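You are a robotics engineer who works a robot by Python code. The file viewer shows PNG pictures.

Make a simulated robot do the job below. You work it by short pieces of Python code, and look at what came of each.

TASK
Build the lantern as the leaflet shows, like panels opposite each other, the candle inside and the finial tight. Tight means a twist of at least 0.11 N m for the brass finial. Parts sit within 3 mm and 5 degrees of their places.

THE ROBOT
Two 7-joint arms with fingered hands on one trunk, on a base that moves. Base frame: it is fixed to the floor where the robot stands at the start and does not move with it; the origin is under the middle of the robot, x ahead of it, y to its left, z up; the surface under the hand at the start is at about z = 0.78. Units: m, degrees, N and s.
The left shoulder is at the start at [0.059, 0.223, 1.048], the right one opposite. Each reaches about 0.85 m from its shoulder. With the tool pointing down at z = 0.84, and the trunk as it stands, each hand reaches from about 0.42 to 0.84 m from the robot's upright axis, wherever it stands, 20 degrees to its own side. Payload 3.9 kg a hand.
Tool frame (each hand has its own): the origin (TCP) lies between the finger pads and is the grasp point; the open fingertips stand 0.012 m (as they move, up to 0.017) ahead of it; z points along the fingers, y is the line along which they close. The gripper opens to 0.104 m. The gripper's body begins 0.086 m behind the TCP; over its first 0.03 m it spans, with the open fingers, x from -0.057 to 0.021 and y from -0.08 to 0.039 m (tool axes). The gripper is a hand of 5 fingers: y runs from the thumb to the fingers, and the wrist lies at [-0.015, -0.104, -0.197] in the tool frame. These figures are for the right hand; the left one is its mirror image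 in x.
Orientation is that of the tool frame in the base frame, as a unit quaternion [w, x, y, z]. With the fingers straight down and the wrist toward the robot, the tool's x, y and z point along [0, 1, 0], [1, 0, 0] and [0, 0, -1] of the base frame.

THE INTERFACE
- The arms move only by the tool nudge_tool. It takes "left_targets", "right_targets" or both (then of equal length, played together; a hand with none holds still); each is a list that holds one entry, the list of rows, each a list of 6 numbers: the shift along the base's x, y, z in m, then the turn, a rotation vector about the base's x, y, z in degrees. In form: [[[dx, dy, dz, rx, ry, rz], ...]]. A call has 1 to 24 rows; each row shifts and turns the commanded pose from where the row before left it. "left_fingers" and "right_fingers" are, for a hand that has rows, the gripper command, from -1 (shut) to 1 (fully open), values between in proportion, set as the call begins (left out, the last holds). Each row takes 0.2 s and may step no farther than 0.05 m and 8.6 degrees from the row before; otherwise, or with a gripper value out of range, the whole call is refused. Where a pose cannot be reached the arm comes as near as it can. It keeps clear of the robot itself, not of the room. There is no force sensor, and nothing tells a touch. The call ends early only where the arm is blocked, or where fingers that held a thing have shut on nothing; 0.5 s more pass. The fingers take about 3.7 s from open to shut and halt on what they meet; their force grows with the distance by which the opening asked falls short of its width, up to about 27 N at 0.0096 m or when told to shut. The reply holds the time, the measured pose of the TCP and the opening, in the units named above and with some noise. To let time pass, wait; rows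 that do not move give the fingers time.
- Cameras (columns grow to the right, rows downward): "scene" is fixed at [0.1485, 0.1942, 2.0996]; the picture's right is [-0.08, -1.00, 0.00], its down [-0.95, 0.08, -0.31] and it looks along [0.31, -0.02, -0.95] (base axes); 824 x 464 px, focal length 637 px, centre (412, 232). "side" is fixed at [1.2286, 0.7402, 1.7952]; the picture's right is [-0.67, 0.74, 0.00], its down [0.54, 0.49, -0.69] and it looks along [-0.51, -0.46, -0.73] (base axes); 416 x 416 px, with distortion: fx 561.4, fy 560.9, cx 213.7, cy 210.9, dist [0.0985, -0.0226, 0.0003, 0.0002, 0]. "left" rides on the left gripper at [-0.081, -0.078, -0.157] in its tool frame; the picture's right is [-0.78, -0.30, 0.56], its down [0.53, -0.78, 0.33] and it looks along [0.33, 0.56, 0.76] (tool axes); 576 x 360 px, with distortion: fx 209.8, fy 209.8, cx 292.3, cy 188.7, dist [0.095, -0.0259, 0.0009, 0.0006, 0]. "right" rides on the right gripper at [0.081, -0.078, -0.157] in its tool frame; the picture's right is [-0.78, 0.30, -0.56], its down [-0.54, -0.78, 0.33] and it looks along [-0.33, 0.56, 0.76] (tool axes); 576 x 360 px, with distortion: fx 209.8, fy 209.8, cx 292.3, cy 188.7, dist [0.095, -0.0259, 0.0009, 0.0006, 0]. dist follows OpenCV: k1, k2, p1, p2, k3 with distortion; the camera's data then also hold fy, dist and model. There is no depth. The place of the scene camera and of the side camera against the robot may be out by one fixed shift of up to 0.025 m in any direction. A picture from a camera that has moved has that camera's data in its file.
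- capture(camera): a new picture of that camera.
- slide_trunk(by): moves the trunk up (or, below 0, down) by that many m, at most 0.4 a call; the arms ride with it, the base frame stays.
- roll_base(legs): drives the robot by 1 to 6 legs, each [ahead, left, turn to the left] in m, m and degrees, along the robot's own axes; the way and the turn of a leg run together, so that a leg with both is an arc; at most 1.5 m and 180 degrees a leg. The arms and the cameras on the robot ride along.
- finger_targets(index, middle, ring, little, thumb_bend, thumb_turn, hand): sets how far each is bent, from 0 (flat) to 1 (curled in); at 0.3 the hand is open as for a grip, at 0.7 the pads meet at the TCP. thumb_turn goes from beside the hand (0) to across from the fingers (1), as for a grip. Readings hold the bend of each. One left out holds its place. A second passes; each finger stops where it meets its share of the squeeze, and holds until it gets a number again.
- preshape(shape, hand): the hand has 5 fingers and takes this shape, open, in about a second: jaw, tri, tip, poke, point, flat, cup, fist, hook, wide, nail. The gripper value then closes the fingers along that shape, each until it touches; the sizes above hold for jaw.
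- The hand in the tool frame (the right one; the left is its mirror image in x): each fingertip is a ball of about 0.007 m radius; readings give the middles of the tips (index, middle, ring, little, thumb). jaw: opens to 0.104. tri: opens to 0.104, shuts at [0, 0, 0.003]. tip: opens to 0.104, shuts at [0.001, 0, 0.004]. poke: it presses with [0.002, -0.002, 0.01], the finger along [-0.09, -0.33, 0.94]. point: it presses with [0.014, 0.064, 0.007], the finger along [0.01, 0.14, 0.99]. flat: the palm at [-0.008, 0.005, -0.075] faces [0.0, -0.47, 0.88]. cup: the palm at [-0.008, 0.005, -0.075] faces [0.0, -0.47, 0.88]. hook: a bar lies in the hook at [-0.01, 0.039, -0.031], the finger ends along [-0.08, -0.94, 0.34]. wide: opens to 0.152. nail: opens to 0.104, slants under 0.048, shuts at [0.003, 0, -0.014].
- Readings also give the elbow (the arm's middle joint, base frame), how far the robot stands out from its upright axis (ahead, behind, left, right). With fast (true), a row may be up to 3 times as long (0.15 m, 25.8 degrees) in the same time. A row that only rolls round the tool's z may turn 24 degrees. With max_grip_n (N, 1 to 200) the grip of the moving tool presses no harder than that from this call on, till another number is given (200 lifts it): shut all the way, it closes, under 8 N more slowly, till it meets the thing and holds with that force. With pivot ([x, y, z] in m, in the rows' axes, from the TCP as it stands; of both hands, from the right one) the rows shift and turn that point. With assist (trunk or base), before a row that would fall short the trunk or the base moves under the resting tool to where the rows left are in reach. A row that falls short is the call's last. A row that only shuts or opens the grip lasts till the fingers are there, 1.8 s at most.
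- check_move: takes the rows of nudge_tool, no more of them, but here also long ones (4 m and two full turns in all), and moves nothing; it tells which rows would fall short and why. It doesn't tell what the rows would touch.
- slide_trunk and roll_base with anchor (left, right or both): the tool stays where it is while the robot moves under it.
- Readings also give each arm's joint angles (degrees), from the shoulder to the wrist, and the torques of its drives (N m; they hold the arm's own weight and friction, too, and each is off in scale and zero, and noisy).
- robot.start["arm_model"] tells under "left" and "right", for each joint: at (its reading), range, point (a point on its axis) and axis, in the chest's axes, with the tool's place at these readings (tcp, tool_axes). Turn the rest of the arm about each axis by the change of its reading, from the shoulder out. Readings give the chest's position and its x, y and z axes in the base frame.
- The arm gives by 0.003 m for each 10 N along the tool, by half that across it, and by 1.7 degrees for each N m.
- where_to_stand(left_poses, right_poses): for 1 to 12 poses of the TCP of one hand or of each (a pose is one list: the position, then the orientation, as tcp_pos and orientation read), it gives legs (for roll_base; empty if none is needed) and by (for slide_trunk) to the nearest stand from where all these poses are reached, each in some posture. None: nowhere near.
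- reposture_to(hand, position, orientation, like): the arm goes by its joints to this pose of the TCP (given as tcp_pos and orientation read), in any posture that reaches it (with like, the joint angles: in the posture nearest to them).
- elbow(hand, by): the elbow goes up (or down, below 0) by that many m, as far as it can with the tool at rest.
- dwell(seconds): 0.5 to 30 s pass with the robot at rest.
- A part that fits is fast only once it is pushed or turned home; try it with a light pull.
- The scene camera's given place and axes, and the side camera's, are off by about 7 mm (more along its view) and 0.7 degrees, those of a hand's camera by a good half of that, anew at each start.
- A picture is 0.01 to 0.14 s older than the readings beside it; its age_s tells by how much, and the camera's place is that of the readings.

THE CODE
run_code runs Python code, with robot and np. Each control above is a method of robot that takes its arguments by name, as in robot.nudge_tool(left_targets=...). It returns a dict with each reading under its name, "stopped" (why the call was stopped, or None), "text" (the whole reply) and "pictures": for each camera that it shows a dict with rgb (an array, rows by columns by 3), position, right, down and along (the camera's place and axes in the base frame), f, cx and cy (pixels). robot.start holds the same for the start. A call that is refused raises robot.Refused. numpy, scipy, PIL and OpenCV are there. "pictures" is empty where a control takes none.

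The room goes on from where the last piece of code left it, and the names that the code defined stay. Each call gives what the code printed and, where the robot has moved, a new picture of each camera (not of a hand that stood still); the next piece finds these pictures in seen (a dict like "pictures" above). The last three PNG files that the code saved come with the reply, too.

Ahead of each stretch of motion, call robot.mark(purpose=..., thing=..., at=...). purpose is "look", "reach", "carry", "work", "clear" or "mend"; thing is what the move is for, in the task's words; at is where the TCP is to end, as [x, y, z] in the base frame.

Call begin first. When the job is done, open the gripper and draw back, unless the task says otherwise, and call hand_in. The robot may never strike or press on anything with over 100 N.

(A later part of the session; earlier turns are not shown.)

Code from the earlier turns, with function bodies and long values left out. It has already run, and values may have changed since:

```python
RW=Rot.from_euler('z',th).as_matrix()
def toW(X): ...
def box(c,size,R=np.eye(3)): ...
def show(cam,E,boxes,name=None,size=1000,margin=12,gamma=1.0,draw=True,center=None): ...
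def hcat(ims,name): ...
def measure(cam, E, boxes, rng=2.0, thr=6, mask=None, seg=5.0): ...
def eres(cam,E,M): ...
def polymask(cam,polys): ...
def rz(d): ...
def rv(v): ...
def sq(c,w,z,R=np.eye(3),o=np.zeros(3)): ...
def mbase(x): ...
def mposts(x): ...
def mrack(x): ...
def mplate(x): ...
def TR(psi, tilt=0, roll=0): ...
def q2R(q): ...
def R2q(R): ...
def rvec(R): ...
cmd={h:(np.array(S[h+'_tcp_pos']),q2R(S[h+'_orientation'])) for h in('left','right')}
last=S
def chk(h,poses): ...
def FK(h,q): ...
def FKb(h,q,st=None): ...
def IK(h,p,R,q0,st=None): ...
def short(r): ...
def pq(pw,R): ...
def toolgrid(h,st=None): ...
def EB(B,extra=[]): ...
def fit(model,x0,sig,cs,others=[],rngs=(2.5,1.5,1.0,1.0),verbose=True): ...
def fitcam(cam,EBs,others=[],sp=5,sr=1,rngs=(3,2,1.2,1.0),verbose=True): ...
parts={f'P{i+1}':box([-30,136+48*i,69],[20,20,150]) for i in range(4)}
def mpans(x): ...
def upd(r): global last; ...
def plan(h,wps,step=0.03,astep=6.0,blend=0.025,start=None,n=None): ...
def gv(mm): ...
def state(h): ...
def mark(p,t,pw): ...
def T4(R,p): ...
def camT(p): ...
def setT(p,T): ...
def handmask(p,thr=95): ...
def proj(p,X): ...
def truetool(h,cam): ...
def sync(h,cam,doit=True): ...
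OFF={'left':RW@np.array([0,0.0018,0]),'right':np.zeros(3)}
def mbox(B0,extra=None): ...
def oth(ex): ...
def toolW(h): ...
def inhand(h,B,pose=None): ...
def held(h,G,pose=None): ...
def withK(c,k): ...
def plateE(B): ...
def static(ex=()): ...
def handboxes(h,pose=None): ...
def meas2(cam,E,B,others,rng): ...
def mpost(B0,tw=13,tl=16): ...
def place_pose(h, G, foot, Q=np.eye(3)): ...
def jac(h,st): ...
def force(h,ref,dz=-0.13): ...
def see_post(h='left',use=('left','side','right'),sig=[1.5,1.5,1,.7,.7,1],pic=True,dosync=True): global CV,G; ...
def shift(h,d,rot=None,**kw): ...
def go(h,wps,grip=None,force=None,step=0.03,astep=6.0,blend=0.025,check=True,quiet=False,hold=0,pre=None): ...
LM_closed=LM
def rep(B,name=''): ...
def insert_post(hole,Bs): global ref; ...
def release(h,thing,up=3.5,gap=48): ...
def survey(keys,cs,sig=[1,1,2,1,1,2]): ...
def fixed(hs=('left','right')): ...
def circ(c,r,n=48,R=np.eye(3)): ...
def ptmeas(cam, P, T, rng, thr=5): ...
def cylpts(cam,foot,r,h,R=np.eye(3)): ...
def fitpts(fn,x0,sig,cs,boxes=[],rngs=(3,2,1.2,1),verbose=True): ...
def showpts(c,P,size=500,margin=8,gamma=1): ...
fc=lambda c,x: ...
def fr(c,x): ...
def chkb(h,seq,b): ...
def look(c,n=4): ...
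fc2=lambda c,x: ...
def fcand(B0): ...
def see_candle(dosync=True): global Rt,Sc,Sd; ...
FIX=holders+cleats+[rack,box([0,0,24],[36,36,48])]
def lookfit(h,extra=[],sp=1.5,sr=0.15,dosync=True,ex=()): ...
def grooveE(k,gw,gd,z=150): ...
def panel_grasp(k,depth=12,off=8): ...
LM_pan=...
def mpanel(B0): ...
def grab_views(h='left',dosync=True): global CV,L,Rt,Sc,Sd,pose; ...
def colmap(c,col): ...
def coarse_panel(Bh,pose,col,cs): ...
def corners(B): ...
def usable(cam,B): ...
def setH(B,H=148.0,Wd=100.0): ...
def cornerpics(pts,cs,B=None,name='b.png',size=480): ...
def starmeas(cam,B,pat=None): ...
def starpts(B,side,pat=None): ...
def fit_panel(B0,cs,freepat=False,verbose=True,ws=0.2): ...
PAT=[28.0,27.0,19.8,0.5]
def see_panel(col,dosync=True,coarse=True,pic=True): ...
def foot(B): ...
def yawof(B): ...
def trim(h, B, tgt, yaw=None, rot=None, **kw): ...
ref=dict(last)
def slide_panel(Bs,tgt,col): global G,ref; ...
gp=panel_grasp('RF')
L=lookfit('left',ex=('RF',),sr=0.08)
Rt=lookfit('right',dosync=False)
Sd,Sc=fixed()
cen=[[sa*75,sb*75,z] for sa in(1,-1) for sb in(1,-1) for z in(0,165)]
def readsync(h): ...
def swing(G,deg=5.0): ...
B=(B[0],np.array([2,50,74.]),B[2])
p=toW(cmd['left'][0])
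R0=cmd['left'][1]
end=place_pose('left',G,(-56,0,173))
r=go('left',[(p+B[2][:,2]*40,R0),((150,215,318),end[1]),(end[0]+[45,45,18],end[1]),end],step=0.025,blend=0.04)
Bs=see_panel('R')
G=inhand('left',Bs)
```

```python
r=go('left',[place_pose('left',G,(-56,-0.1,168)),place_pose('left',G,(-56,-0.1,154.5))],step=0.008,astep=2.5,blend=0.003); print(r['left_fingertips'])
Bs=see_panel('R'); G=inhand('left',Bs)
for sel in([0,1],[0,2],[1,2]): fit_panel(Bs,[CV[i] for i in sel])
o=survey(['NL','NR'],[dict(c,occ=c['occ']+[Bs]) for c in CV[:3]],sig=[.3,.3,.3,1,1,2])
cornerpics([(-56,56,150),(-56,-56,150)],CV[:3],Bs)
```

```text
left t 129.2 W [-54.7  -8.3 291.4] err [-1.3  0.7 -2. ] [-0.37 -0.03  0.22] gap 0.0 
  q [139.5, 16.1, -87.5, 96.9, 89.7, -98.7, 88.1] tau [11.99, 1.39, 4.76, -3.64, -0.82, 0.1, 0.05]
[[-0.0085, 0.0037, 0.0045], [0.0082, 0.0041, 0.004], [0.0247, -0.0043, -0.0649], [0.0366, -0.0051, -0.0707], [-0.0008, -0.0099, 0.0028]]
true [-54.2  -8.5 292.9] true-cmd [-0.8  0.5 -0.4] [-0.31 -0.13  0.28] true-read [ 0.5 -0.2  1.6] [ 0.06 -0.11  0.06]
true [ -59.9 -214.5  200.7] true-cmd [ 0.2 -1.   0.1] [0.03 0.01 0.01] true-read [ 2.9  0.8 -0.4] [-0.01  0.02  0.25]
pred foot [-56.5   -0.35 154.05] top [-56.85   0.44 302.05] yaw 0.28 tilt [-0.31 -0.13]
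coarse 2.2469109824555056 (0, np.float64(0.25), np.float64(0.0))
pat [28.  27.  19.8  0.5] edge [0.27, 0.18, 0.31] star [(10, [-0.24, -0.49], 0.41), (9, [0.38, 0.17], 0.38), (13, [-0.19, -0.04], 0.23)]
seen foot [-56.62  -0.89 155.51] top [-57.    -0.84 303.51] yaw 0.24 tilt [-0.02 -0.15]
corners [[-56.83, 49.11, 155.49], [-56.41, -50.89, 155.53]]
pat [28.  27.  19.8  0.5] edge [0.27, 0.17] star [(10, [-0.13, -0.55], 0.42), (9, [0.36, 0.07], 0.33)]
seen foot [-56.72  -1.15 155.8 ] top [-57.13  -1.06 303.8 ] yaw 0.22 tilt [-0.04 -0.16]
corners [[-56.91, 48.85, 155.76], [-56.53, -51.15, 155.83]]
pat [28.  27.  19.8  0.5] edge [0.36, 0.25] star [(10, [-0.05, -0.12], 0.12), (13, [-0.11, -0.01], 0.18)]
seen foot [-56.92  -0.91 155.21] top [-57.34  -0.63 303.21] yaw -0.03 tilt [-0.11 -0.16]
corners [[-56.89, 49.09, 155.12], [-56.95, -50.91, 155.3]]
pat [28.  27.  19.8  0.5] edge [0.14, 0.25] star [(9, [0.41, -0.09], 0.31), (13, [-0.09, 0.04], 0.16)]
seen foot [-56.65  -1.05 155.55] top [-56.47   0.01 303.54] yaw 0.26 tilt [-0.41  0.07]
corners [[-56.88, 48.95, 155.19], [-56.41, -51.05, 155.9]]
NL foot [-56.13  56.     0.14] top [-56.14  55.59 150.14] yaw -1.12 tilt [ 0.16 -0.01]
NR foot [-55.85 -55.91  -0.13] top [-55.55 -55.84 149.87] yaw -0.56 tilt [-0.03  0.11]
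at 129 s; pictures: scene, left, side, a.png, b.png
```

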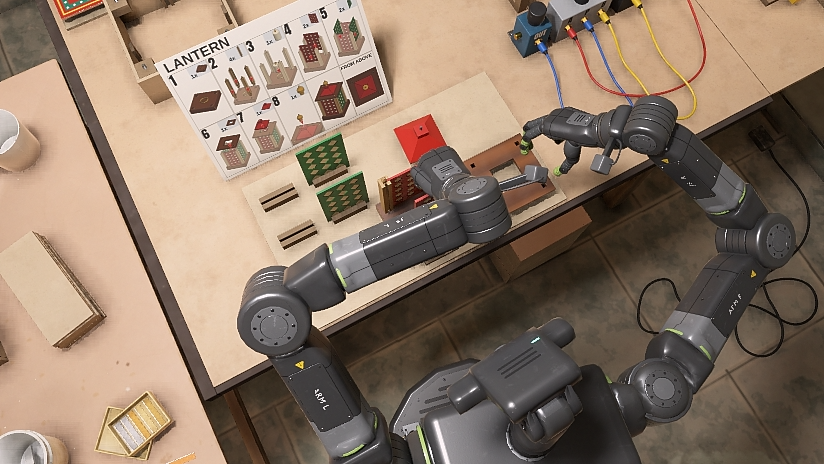

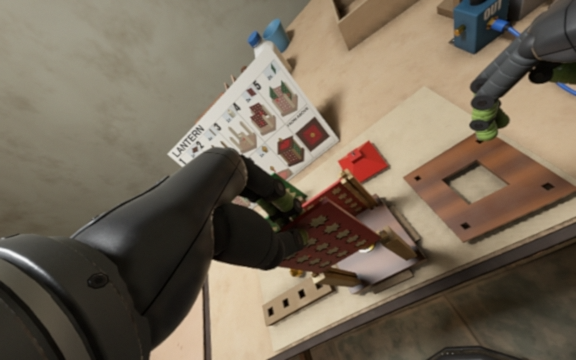

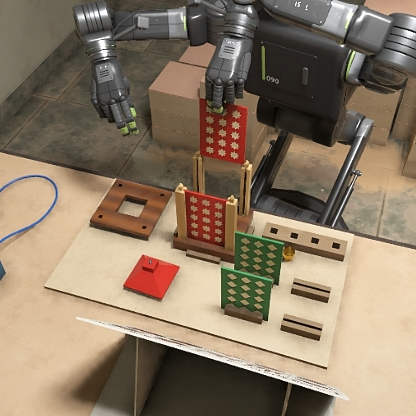

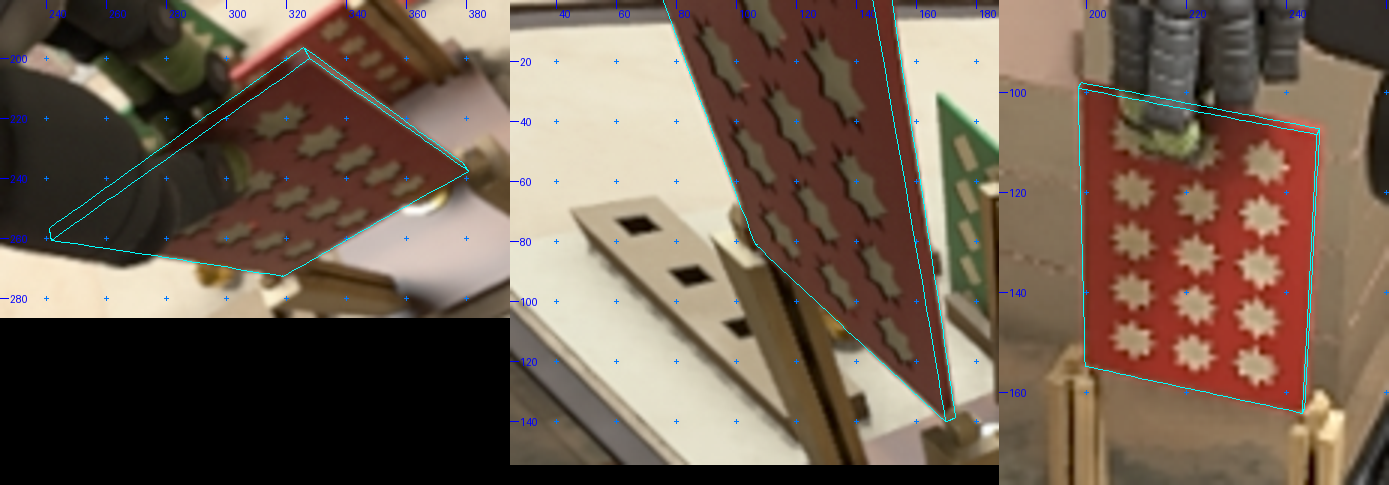

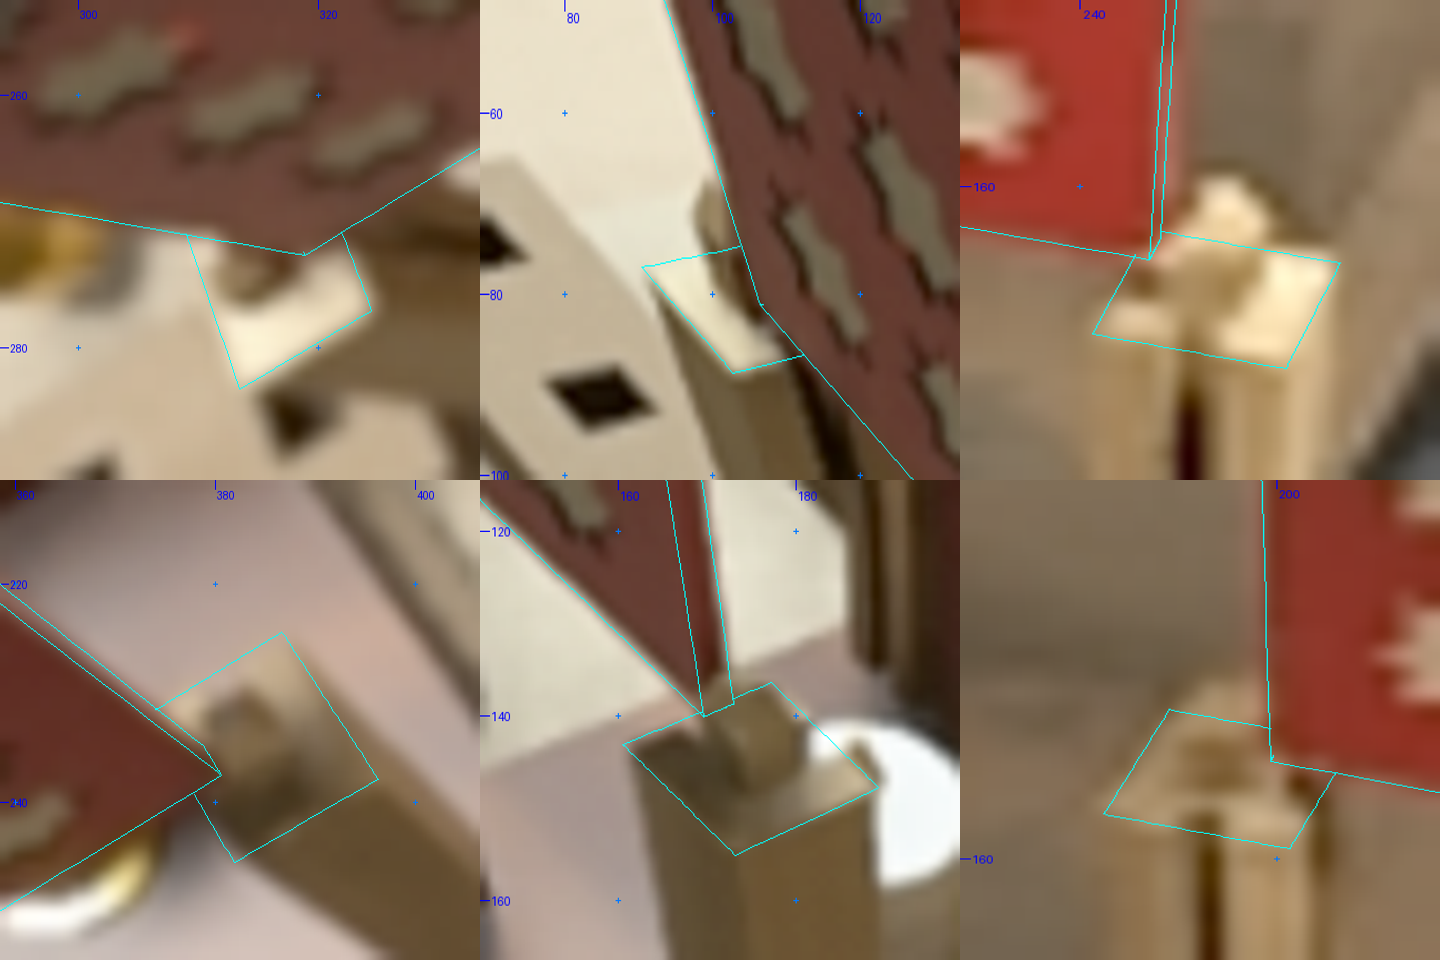

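```python
def enter_panel(Bs,col,gl,gr,nrm,bias=(0,0)):
    # gl, gr: groove centres for the +y and -y corner; nrm: index of the thickness axis
    global G,ref
    cs_=np.array(corners(Bs)); e=cs_[:,:2]-np.array([gl,gr]); d=-e.mean(0)+bias; dy=(e[0,nrm]-e[1,nrm])/2; z=cs_[:,2].min()
    print('corner errors',e.round(2).tolist(),'z',z)
    if abs(dy)>0.3 or abs(d[nrm])>0.9 or abs(d[1-nrm])>1.2: print('NOT ALIGNED'); return None
    ref=dict(last); d=d*0.8; dz=cs_[:,2].max()-147.3
    go('left',[],pre=[(d[0],d[1],-dz*.2),(0,0,-dz*.24),(0,0,-dz*.28),(0,0,-dz*.28)]); F=force('left',ref)
    B=see_panel(col,dosync=False); c2=np.array(corners(B))
    if c2[:,2].max()>149 or F[2]>2.5: print('NOT IN'); return None
    return B
r=go('left',[],pre=[(0.6,0.7,-1.6),(0,0,-2.0)])
Bs=see_panel('R'); G=inhand('left',Bs)
B=enter_panel(Bs,'R',(-56.15,49.9),(-55.8,-50.1),0)
if B is not None: Bs=B; cornerpics([(-56,56,150),(-56,-56,150)],CV[:3],Bs)
```

```text
left t 129.9 W [-55.4  -7.9 290.2] err [-1.8 -0.1  0.8] [-0.06  0.11 -0.06] gap 0.0 
  q [139.2, 16.3, -87.6, 97.2, 89.4, -98.5, 88.2] tau [11.9, 1.61, 4.63, -3.66, -0.85, 0.12, 0.02]
true [-53.7  -9.  292.7] true-cmd [-0.1 -1.2  3.4] [ 0.31 -0.1  -0.08] true-read [ 1.7 -1.1  2.5] [ 0.37 -0.2  -0.03]
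true [ -59.9 -214.6  200.6] true-cmd [ 0.2 -1.1  0. ] [0.04 0.01 0.01] true-read [ 2.9  0.8 -0.5] [-0.01  0.01  0.24]
pred foot [-55.9   -0.67 155.34] top [-56.54  -1.42 303.33] yaw 0.16 tilt [ 0.29 -0.25]
coarse 1.992221816624118 (0, np.float64(0.25), np.float64(0.0))
pat [28.  27.  19.8  0.5] edge [0.45, 0.2, 0.3] star [(10, [-0.18, -0.41], 0.35), (10, [0.29, 0.04], 0.41), (13, [-0.27, -0.0], 0.29)]
seen foot [-55.16  -0.15 152.96] top [-55.5   -0.34 300.96] yaw 0.19 tilt [ 0.07 -0.13]
corners [[-55.33, 49.85, 153.02], [-54.99, -50.15, 152.9]]
corner errors [[0.82, -0.05], [0.81, -0.05]] z 152.89660611059193
left t 131.1 W [-53.8  -8.6 283.2] err [ 0.6  0.4 -3.8] [-0.37  0.2   0.03] gap 0.0 
  q [138.7, 16.5, -87.8, 98.2, 89.0, -98.2, 89.1] tau [12.35, 1.98, 5.09, -3.71, -0.81, 0.08, 0.02]
  F on hand (W) [ 0.6 -0.2 -1.4] dtau [ 0.45  0.37  0.46 -0.05  0.04 -0.04  0.  ]
true [-53.5  -8.3 284.3] true-cmd [ 0.9  0.7 -2.7] [-0.19  0.15  0.06] true-read [0.3 0.3 1.1] [ 0.18 -0.06  0.04]
true [ -59.9 -214.5  200.7] true-cmd [ 0.2 -1.   0.1] [0.03 0.01 0.01] true-read [ 2.9  0.8 -0.4] [-0.01  0.02  0.24]
pred foot [-55.24   0.1  144.48] top [-55.21   0.41 292.48] yaw 0.25 tilt [-0.12  0.01]
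coarse 2.264954980451523 (0, np.float64(0.25), np.float64(1.5))
pat [28.  27.  19.8  0.5] edge [0.45, 0.18, 0.31] star [(10, [-0.21, -0.19], 0.24), (10, [0.36, 0.05], 0.3), (13, [-0.11, -0.1], 0.21)]
seen foot [-56.36  -0.57 146.27] top [-55.95  -0.16 294.27] yaw 0.35 tilt [-0.16  0.16]
corners [[-56.67, 49.43, 146.14], [-56.05, -50.57, 146.41]]
at 131 s; pictures: scene, left, side, a.png, b.png
```

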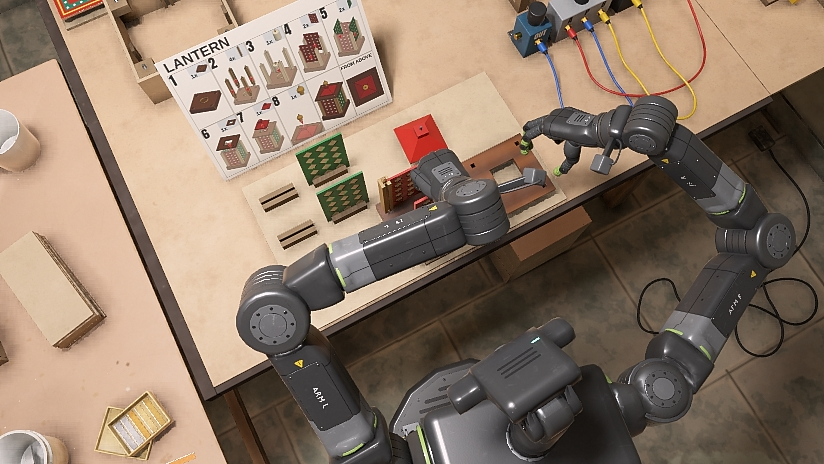

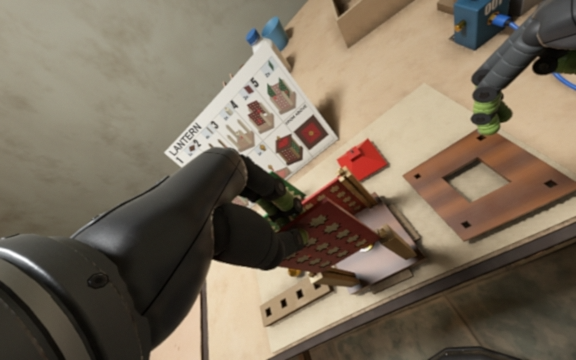

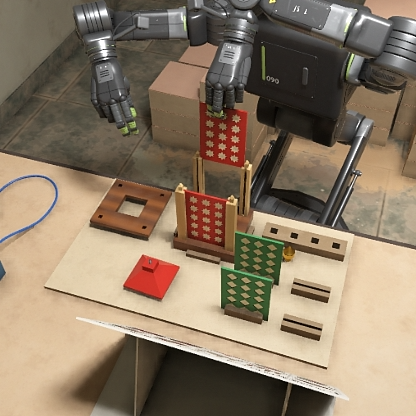

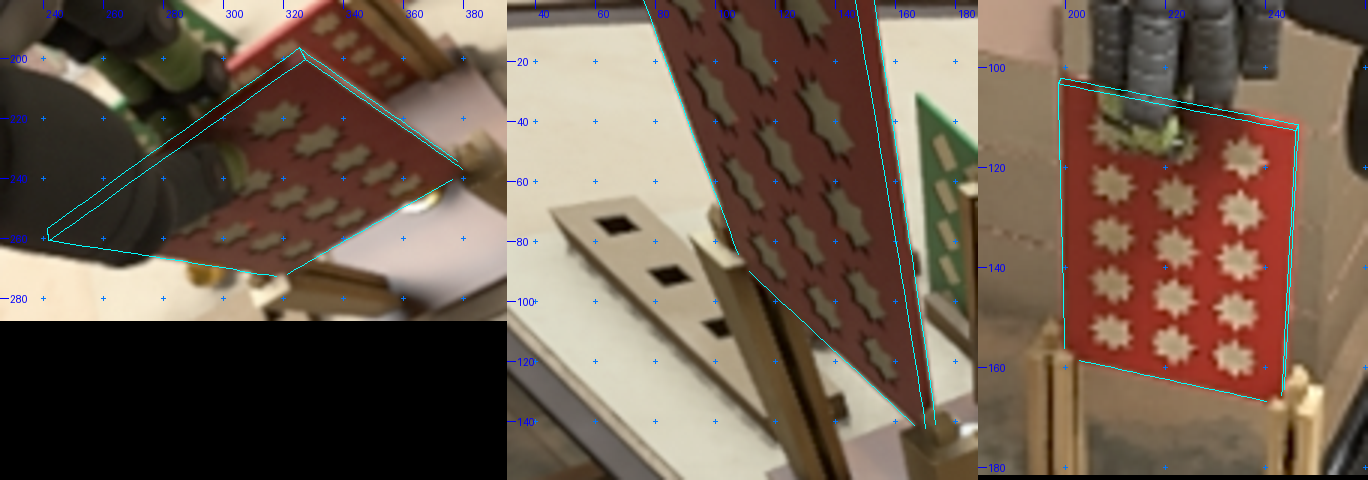

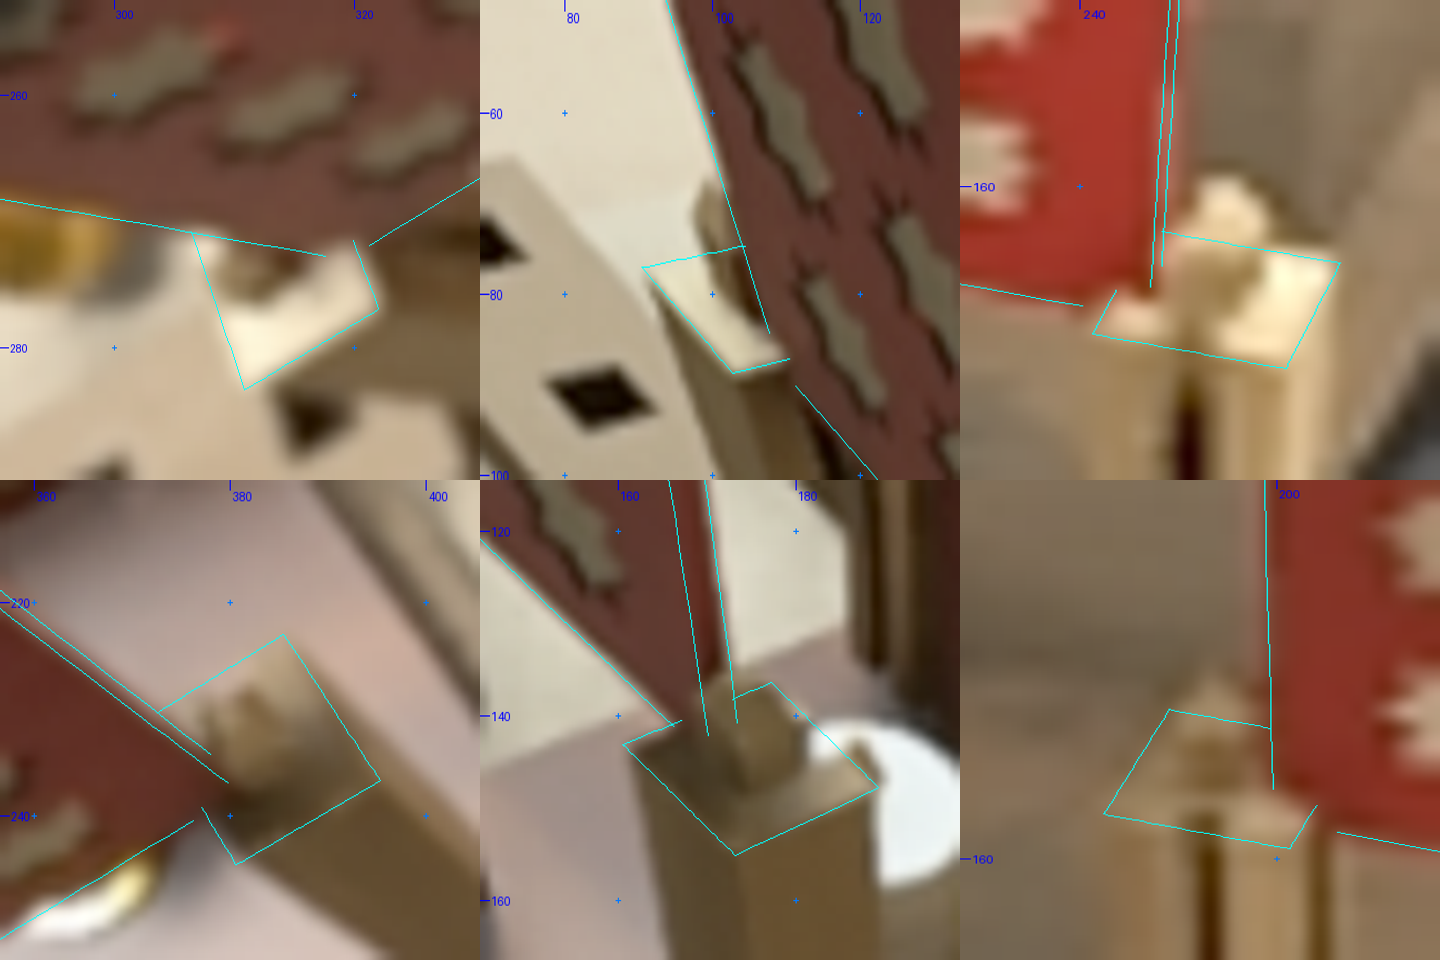

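```python
B=slide_panel(Bs,(-56,0),'R')
```

```text
true [-53.5  -8.3 284.3] true-cmd [ 0.9  0.7 -2.7] [-0.19  0.15  0.06] true-read [0.3 0.3 1.1] [ 0.18 -0.06  0.04]
left t 133.4 W [-54.6  -9.9 160.8] err [-1.1 -1.8 -2.2] [-0.18  0.06 -0.04] gap 0.0 
  q [129.4, 17.3, -96.4, 111.4, 78.7, -91.0, 102.5] tau [12.9, 1.67, 5.35, -2.84, -0.85, -0.13, 0.03]
  F on hand (W) [ 0.4 -0.8 -1.4] dtau [ 0.55 -0.31  0.26  0.87 -0.04 -0.21  0.01]
true [-52.8  -8.5 162.4] true-cmd [ 0.7 -0.4 -0.6] [0.02 0.   0.07] true-read [1.8 1.4 1.6] [ 0.2  -0.06  0.11]
true [ -59.7 -215.   200.5] true-cmd [ 0.4 -1.5 -0.1] [0.07 0.06 0.02] true-read [ 2.8  0.5 -0.3] [0.02 0.06 0.26]
pred foot [-55.69  -0.71  24.36] top [-55.27  -0.34 172.36] yaw 0.43 tilt [-0.14  0.16]
pat [28.  27.  19.8  0.5] edge [0.3, 0.28, 0.06] star [(10, [-0.09, -0.22], 0.2), (5, [0.01, -0.19], 0.52), (11, [0.12, -0.05], 0.27)]
seen foot [-56.17  -0.26  23.74] top [-54.87  -0.06 171.74] yaw 0.46 tilt [-0.08  0.5 ]
corners [[-56.58, 49.74, 23.68], [-55.77, -50.26, 23.81]]
left t 134.8 W [-56.1  -9.2 137.9] err [-1.7 -1.2  0.6] [-0.13 -0.04  0.12] gap 0.0 
  q [127.1, 16.9, -98.0, 113.3, 75.7, -90.3, 105.4] tau [11.37, 1.35, 4.14, -1.67, -0.32, -0.1, 0.01]
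  F on hand (W) [ 0.4 -0.3  3.8] dtau [-1.53 -0.32 -1.21  1.17  0.53  0.03 -0.02]
true [-54.2  -8.5 138.4] true-cmd [ 0.3 -0.5  1.2] [-0.11  0.07  0.11] true-read [1.9 0.7 0.5] [ 0.02  0.11 -0.02]
true [ -59.4 -214.7  200.7] true-cmd [ 0.7 -1.2  0.1] [0.08 0.12 0.08] true-read [ 3.7  0.6 -0.6] [0.2  0.45 0.35]
pred foot [-57.28  -1.07   0.41] top [-56.69  -0.39 148.41] yaw 0.46 tilt [-0.26  0.23]
pat [28.  27.  19.8  0.5] edge [0.04, 0.18, None] star [(10, [-0.02, -0.01], 0.15), (3, [0.32, 0.47], 0.7), (8, [0.12, -0.02], 0.18)]
seen foot [-56.27  -0.14   0.43] top [-56.72  -0.36 148.43] yaw 0.37 tilt [ 0.09 -0.17]
corners [[-56.6, 49.86, 0.51], [-55.95, -50.14, 0.36]]
at 135 s; pictures: scene, left, side, a.png
```

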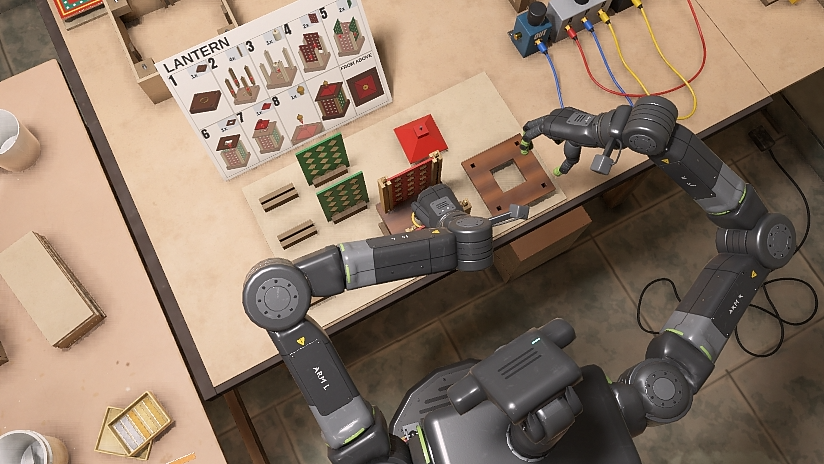

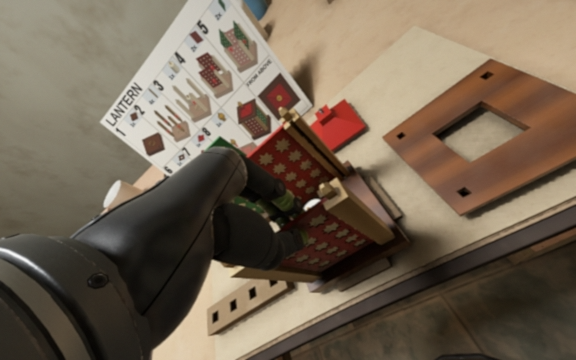

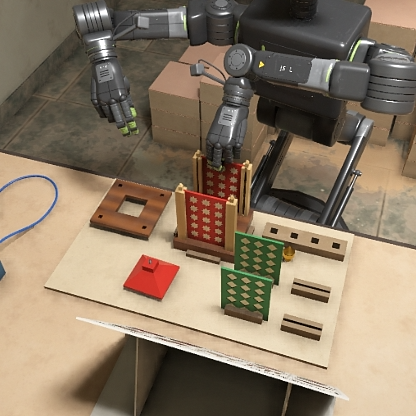

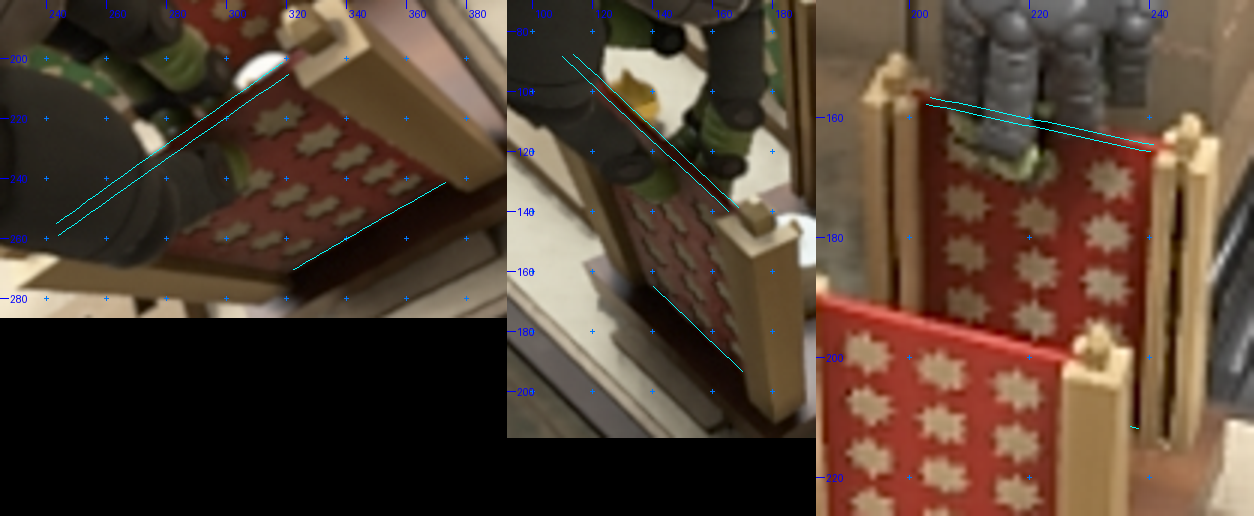

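```python
parts['PN']=box([-56,0,74.5],[4,100,149]); parts['PF']=box([56,0,74.5],[4,100,149])
release('left','red panel',2,26)
p=toW(cmd['left'][0]);R0=cmd['left'][1]
gp=panel_grasp('GN'); print(gp[0])
mark('reach','green panel',gp[0])
r=go('left',[((p[0],p[1],205),R0),(gp[0]+[1,0,95],gp[1]),gp],blend=0.025)
LM=LM_closed
L=lookfit('left',ex=('GN',),sr=0.08); Rt=lookfit('right',dosync=False); Sd,Sc=fixed()
o=survey(['FL','FR','NL','NR'],[L,Rt,Sd,Sc],sig=[.3,.3,2,1,1,2])
hcat([show(c,[],[],size=650,margin=4,center=cen) for c in (Sc,Sd,Rt)],'a.png')
show(L,*EB([parts['GN'],parts['GF'],parts['FL']]),'b.png',1000)
```

```text
[105.2143 121.8194 107.824 ]
left t 139.3 W [105.2 122.4 106.9] err [-0.   0.6 -0.9] [-0.06  0.11 -0.17] gap 0.0234 
  q [119.6, 37.4, -102.1, 97.2, 72.1, -77.3, 74.6] tau [14.66, -0.74, 6.18, -1.42, -0.67, 0.3, 0.01]
true [106.3 123.3 106.5] true-cmd [ 1.1  1.5 -1.3] [-0.13  0.14  0.03] true-read [ 1.1  0.9 -0.4] [-0.07  0.03  0.2 ]
true [ -59.6 -214.1  201.1] true-cmd [ 0.5 -0.6  0.5] [0.05 0.06 0.03] true-read [ 3.3  0.7 -0.4] [0.09 0.28 0.44]
FL foot [55.95 55.79 -0.18] top [ 55.94  56.05 149.82] yaw 0.92 tilt [-0.1 -0. ]
FR foot [ 55.75 -55.61   0.34] top [ 55.68 -55.57 150.34] yaw 1.26 tilt [-0.01 -0.03]
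NL foot [-56.29  55.66  -0.21] top [-55.81  56.08 149.79] yaw 0.7 tilt [-0.16  0.18]
NR foot [-56.   -55.33   0.05] top [-55.98 -55.94 150.05] yaw 1.58 tilt [0.23 0.01]
at 139 s; pictures: scene, left, side, a.png, b.png
```

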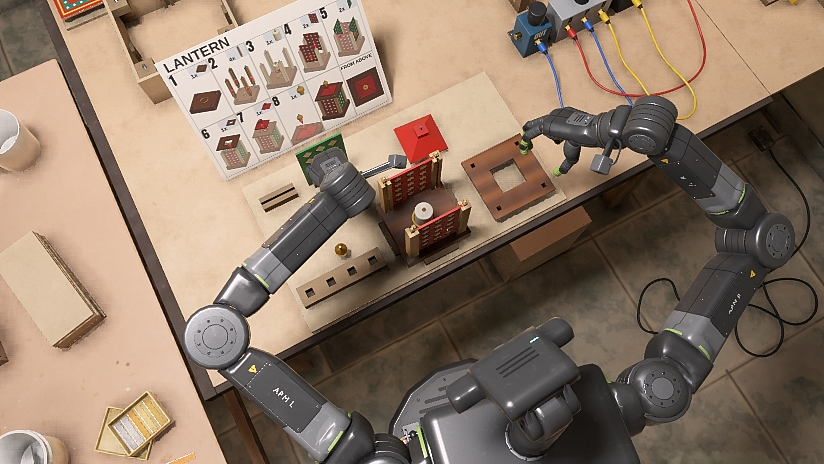

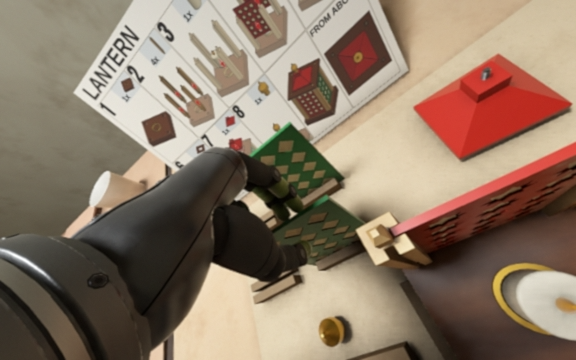

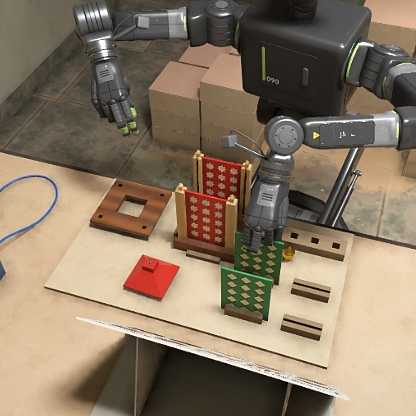

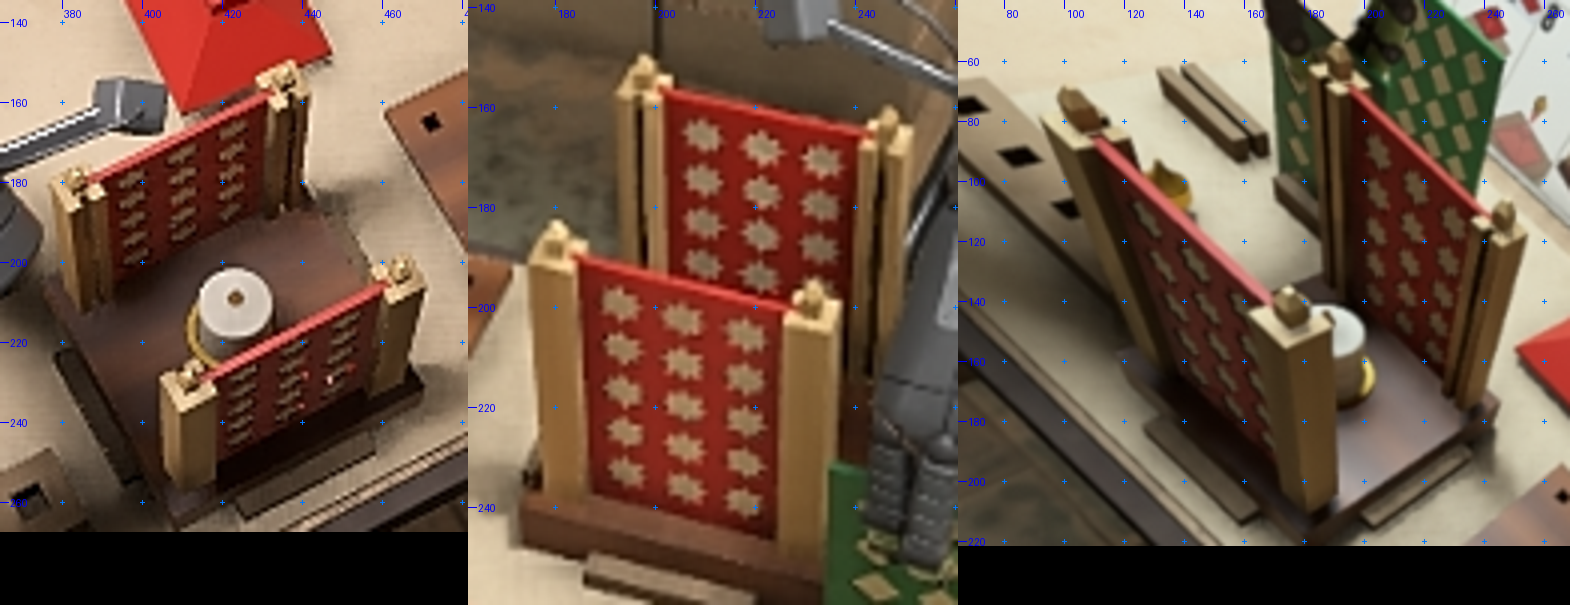

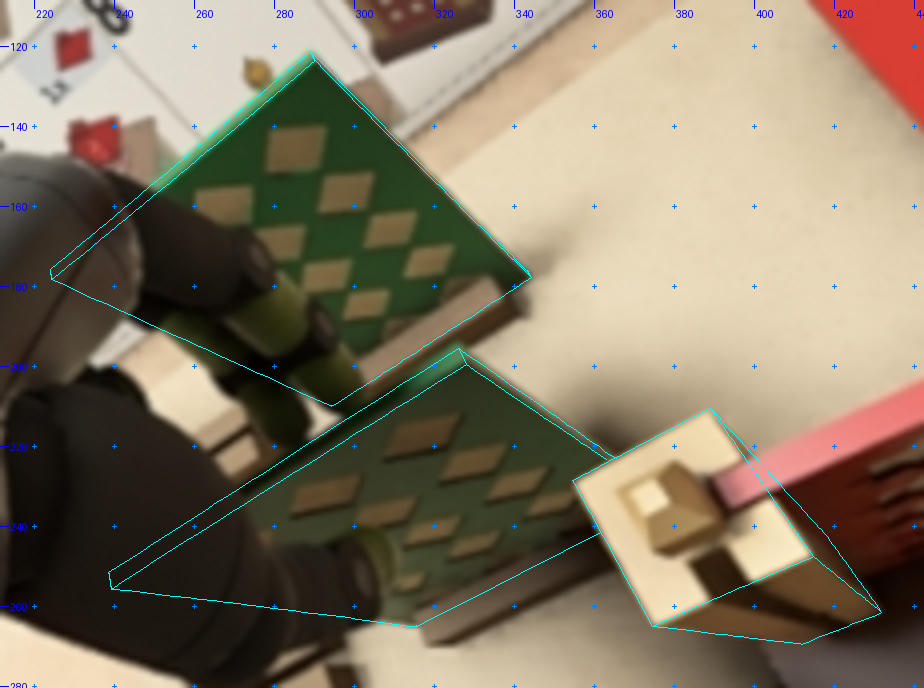

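```python
Lroof=L
r=go('left',[],pre=[(-0.8,-1.2,1.0)],grip=-1,force=9,hold=4); print(r['left_fingertips'])
readsync('left'); LM=LM_pan
B=parts.pop('GN'); B=(B[0],np.array([2,50,74.]),B[2]); G=swing(inhand('left',B),3.5); print(G)
assert last['left_finger_gap']<0.006
p=toW(cmd['left'][0]);R0=cmd['left'][1]
end=place_pose('left',G,(0,-56,173),rz(-90.8))
mark('carry','green panel',(-8,-56,137))
r=go('left',[(p+B[2][:,2]*40,R0),((105,128,325),RW@rz(-12)@RW.T@R0),(end[0]+[0,0,18],end[1]),end],step=0.028,astep=7.5,blend=0.02); print(r['left_fingertips'])
Bs=see_panel('G'); G=inhand('left',Bs); print(G)
```

```text
left t 140.8 W [104.5 120.4 108.1] err [-1.  -1.7  0.6] [ 0.    0.07 -0.2 ] gap 0.0003 
  q [119.6, 37.3, -102.0, 97.2, 72.2, -77.4, 74.7] tau [15.18, -0.71, 6.42, -1.44, -0.64, 0.19, 0.04]
[[-0.0081, 0.0059, 0.004], [0.0095, 0.0064, 0.0047], [0.0238, -0.007, -0.0592], [0.0357, -0.0074, -0.0648], [0.0, -0.0089, 0.0028]]
(array([ 8.5863, -3.9504, 62.5468]), array([ 2., 50., 74.]), array([[ 0.0063,  1.    , -0.0029],
       [ 0.9983, -0.0061,  0.0574],
       [ 0.0574, -0.0033, -0.9983]]))
left t 145.5 W [-10.5 -57.  311.2] err [-2.1 -0.8  1.5] [-0.22 -0.14  0.13] gap 0.0003 
  q [120.7, 16.0, -70.3, 68.1, 113.9, -81.7, -17.3] tau [15.62, 0.47, 5.35, -0.94, 0.28, 0.83, 0.08]
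[[-0.0097, 0.0049, 0.0038], [0.0083, 0.0066, 0.0042], [0.0247, -0.0038, -0.0659], [0.037, -0.0053, -0.0715], [0.0, -0.0089, 0.0028]]
true [ -8.5 -55.9 310.7] true-cmd [-0.   0.3  1. ] [-0.23  0.12  0.03] true-read [ 2.   1.1 -0.5] [-0.02  0.27 -0.1 ]
true [ -59.7 -214.8  200.9] true-cmd [ 0.4 -1.3  0.3] [0.19 0.05 0.03] true-read [ 3.   0.1 -0.3] [0.22 0.27 0.44]
pred foot [ -0.34 -56.25 173.94] top [ -0.02 -55.65 321.94] yaw -90.77 tilt [-0.23  0.12]
coarse 2.206561377192258 (-1.2, np.float64(0.25), np.float64(-3.0))
pat [28.  27.  19.8  0.5] edge [0.18, 0.22, 0.39] star [(9, [-0.05, -0.47], 0.4), (11, [-0.45, -0.04], 0.35), (12, [-0.6, 0.4], 0.52)]
seen foot [ -3.42 -57.6  173.54] top [ -0.63 -54.43 321.48] yaw -93.98 tilt [-1.23  1.08]
corners [[46.45, -61.09, 172.67], [-53.29, -54.11, 174.4]]
(array([ 6.7438, -3.8743, 62.9959]), array([ 2., 50., 74.]), array([[-0.0499,  0.9987,  0.0135],
       [ 0.998 ,  0.0493,  0.0398],
       [ 0.039 ,  0.0154, -0.9991]]))
at 146 s; pictures: scene, left, side, a.png
```

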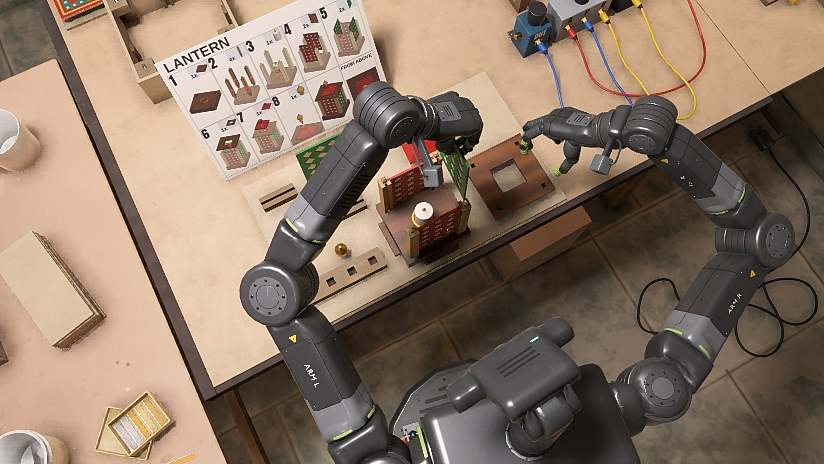

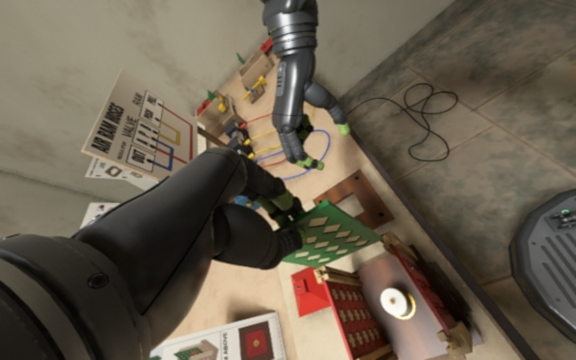

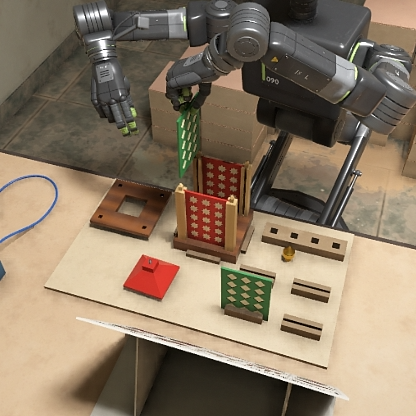

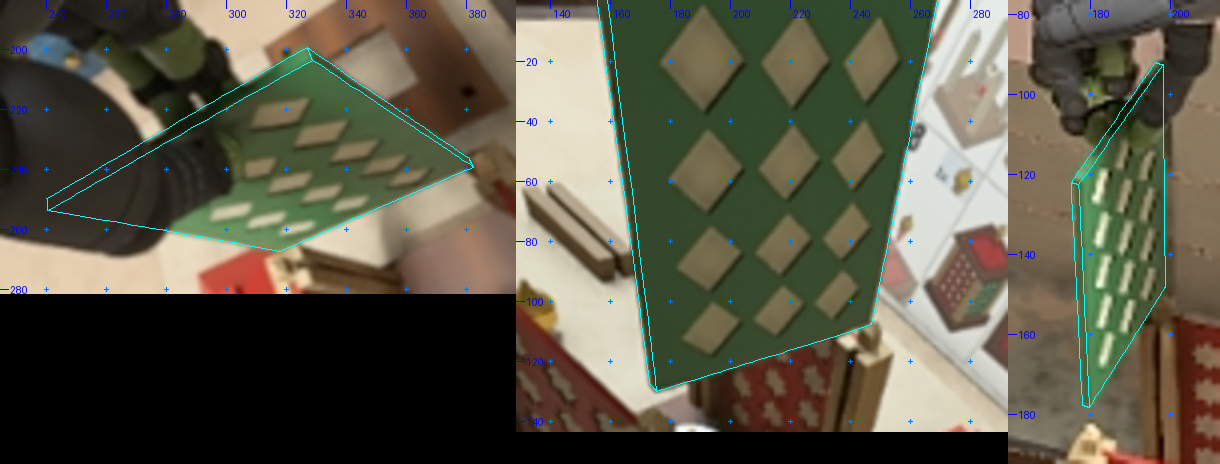

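```python
FIX+= [parts.pop('PN'),parts.pop('PF')]
r=go('left',[place_pose('left',G,(-0.1,-55.8,168),rz(-90)),place_pose('left',G,(-0.1,-55.8,154.5),rz(-90))],step=0.008,astep=2.5,blend=0.003); print(r['left_fingertips'])
Bs=see_panel('G'); 
B1,pat=fit_panel(Bs,CV,True); PATR=PAT; PAT=list(pat)
for sel in([0,1,2],[0,2,3],[1,2,3]): fit_panel(B1,[CV[i] for i in sel])
fit_panel(B1,CV,ws=100)
Bs=B1; G=inhand('left',Bs)
o=survey(['FR','NR'],[dict(c,occ=c['occ']+[Bs]) for c in CV],sig=[.3,.3,.3,1,1,2])
cornerpics([(56,-56,150),(-56,-56,150)],CV,Bs,size=420)
```

```text
left t 147.0 W [-11.2 -59.6 290.3] err [-3.6 -2.  -1.2] [0.11 0.12 0.1 ] gap 0.0003 
  q [120.8, 17.5, -73.6, 72.9, 111.6, -77.9, -12.1] tau [15.49, 0.09, 5.69, -1.41, 0.2, 0.78, 0.0]
[[-0.0097, 0.0049, 0.0038], [0.0083, 0.0066, 0.0042], [0.0247, -0.0038, -0.0659], [0.037, -0.0053, -0.0715], [0.0, -0.0089, 0.0028]]
true [ -8.7 -59.1 290.6] true-cmd [-1.  -1.5 -0.9] [0.01 0.12 0.22] true-read [2.6 0.5 0.3] [-0.1  -0.    0.12]
true [ -60.5 -215.4  200.5] true-cmd [-0.4 -1.9 -0.1] [ 0.29 -0.14  0.01] true-read [ 2.3 -0.2 -0.7] [0.25 0.   0.41]
pred foot [ -1.44 -57.29 153.56] top [ -1.13 -57.32 301.56] yaw -89.78 tilt [0.01 0.12]
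coarse 2.0194015542997312 (1.2, np.float64(0.25), np.float64(-1.5))
pat [28.  27.  19.8  0.5] edge [0.25, 0.17, 0.39] star [(9, [0.09, -0.49], 0.38), (12, [-0.36, -0.1], 0.3), (12, [-0.59, 0.42], 0.54)]
seen foot [ -1.11 -57.71 153.02] top [ -1.18 -57.46 301.02] yaw -89.91 tilt [-0.09 -0.03]
corners [[48.89, -57.63, 153.05], [-51.11, -57.78, 153.0]]
pat [27.87 26.91 21.08  1.37] edge [0.27, 0.16, 0.38, 0.43] star [(9, [0.18, -0.08], 0.2), (12, [0.16, -0.08], 0.16), (12, [-0.2, 0.12], 0.22), None]
seen foot [ -1.48 -57.79 152.65] top [ -1.32 -57.61 300.65] yaw -89.79 tilt [-0.07  0.06]
corners [[48.52, -57.61, 152.59], [-51.48, -57.98, 152.7]]
pat [27.87 26.91 21.08  1.37] edge [0.27, 0.16, 0.38] star [(9, [0.18, -0.09], 0.2), (12, [0.16, -0.08], 0.16), (12, [-0.2, 0.12], 0.22)]
seen foot [ -1.48 -57.79 152.65] top [ -1.33 -57.63 300.65] yaw -89.78 tilt [-0.06  0.06]
corners [[48.52, -57.6, 152.6], [-51.48, -57.97, 152.7]]
pat [27.87 26.91 21.08  1.37] edge [0.17, 0.25, 0.41] star [(9, [-0.03, 0.05], 0.11), (12, [-0.03, -0.04], 0.13), None]
seen foot [ -1.31 -57.59 153.26] top [ -1.37 -57.01 301.26] yaw -89.27 tilt [-0.22 -0.03]
corners [[48.69, -56.95, 153.28], [-51.3, -58.22, 153.24]]
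pat [27.87 26.91 21.08  1.37] edge [0.18, 0.39, 0.45] star [(12, [0.12, -0.0], 0.13), (12, [-0.21, 0.1], 0.23), None]
seen foot [ -1.58 -57.84 152.62] top [ -1.4  -57.69 300.62] yaw -89.83 tilt [-0.06  0.07]
corners [[48.42, -57.69, 152.56], [-51.58, -57.98, 152.68]]
pat [27.87 26.91 21.08  1.37] edge [0.29, 0.14, 0.39, 0.4] star [(9, [0.14, -0.08], 0.22), (12, [0.2, -0.07], 0.19), (12, [-0.22, 0.14], 0.24), None]
seen foot [ -1.53 -57.89 152.64] top [ -1.17 -57.55 300.64] yaw -89.88 tilt [-0.13  0.14]
corners [[48.47, -57.79, 152.52], [-51.53, -57.99, 152.76]]
FR foot [ 56.25 -55.17   0.34] top [ 55.81 -55.9  150.34] yaw 1.33 tilt [ 0.28 -0.17]
NR foot [-56.16 -55.45  -0.12] top [-55.94 -55.79 149.88] yaw 1.17 tilt [0.13 0.08]
at 147 s; pictures: scene, left, side, a.png, b.png
```

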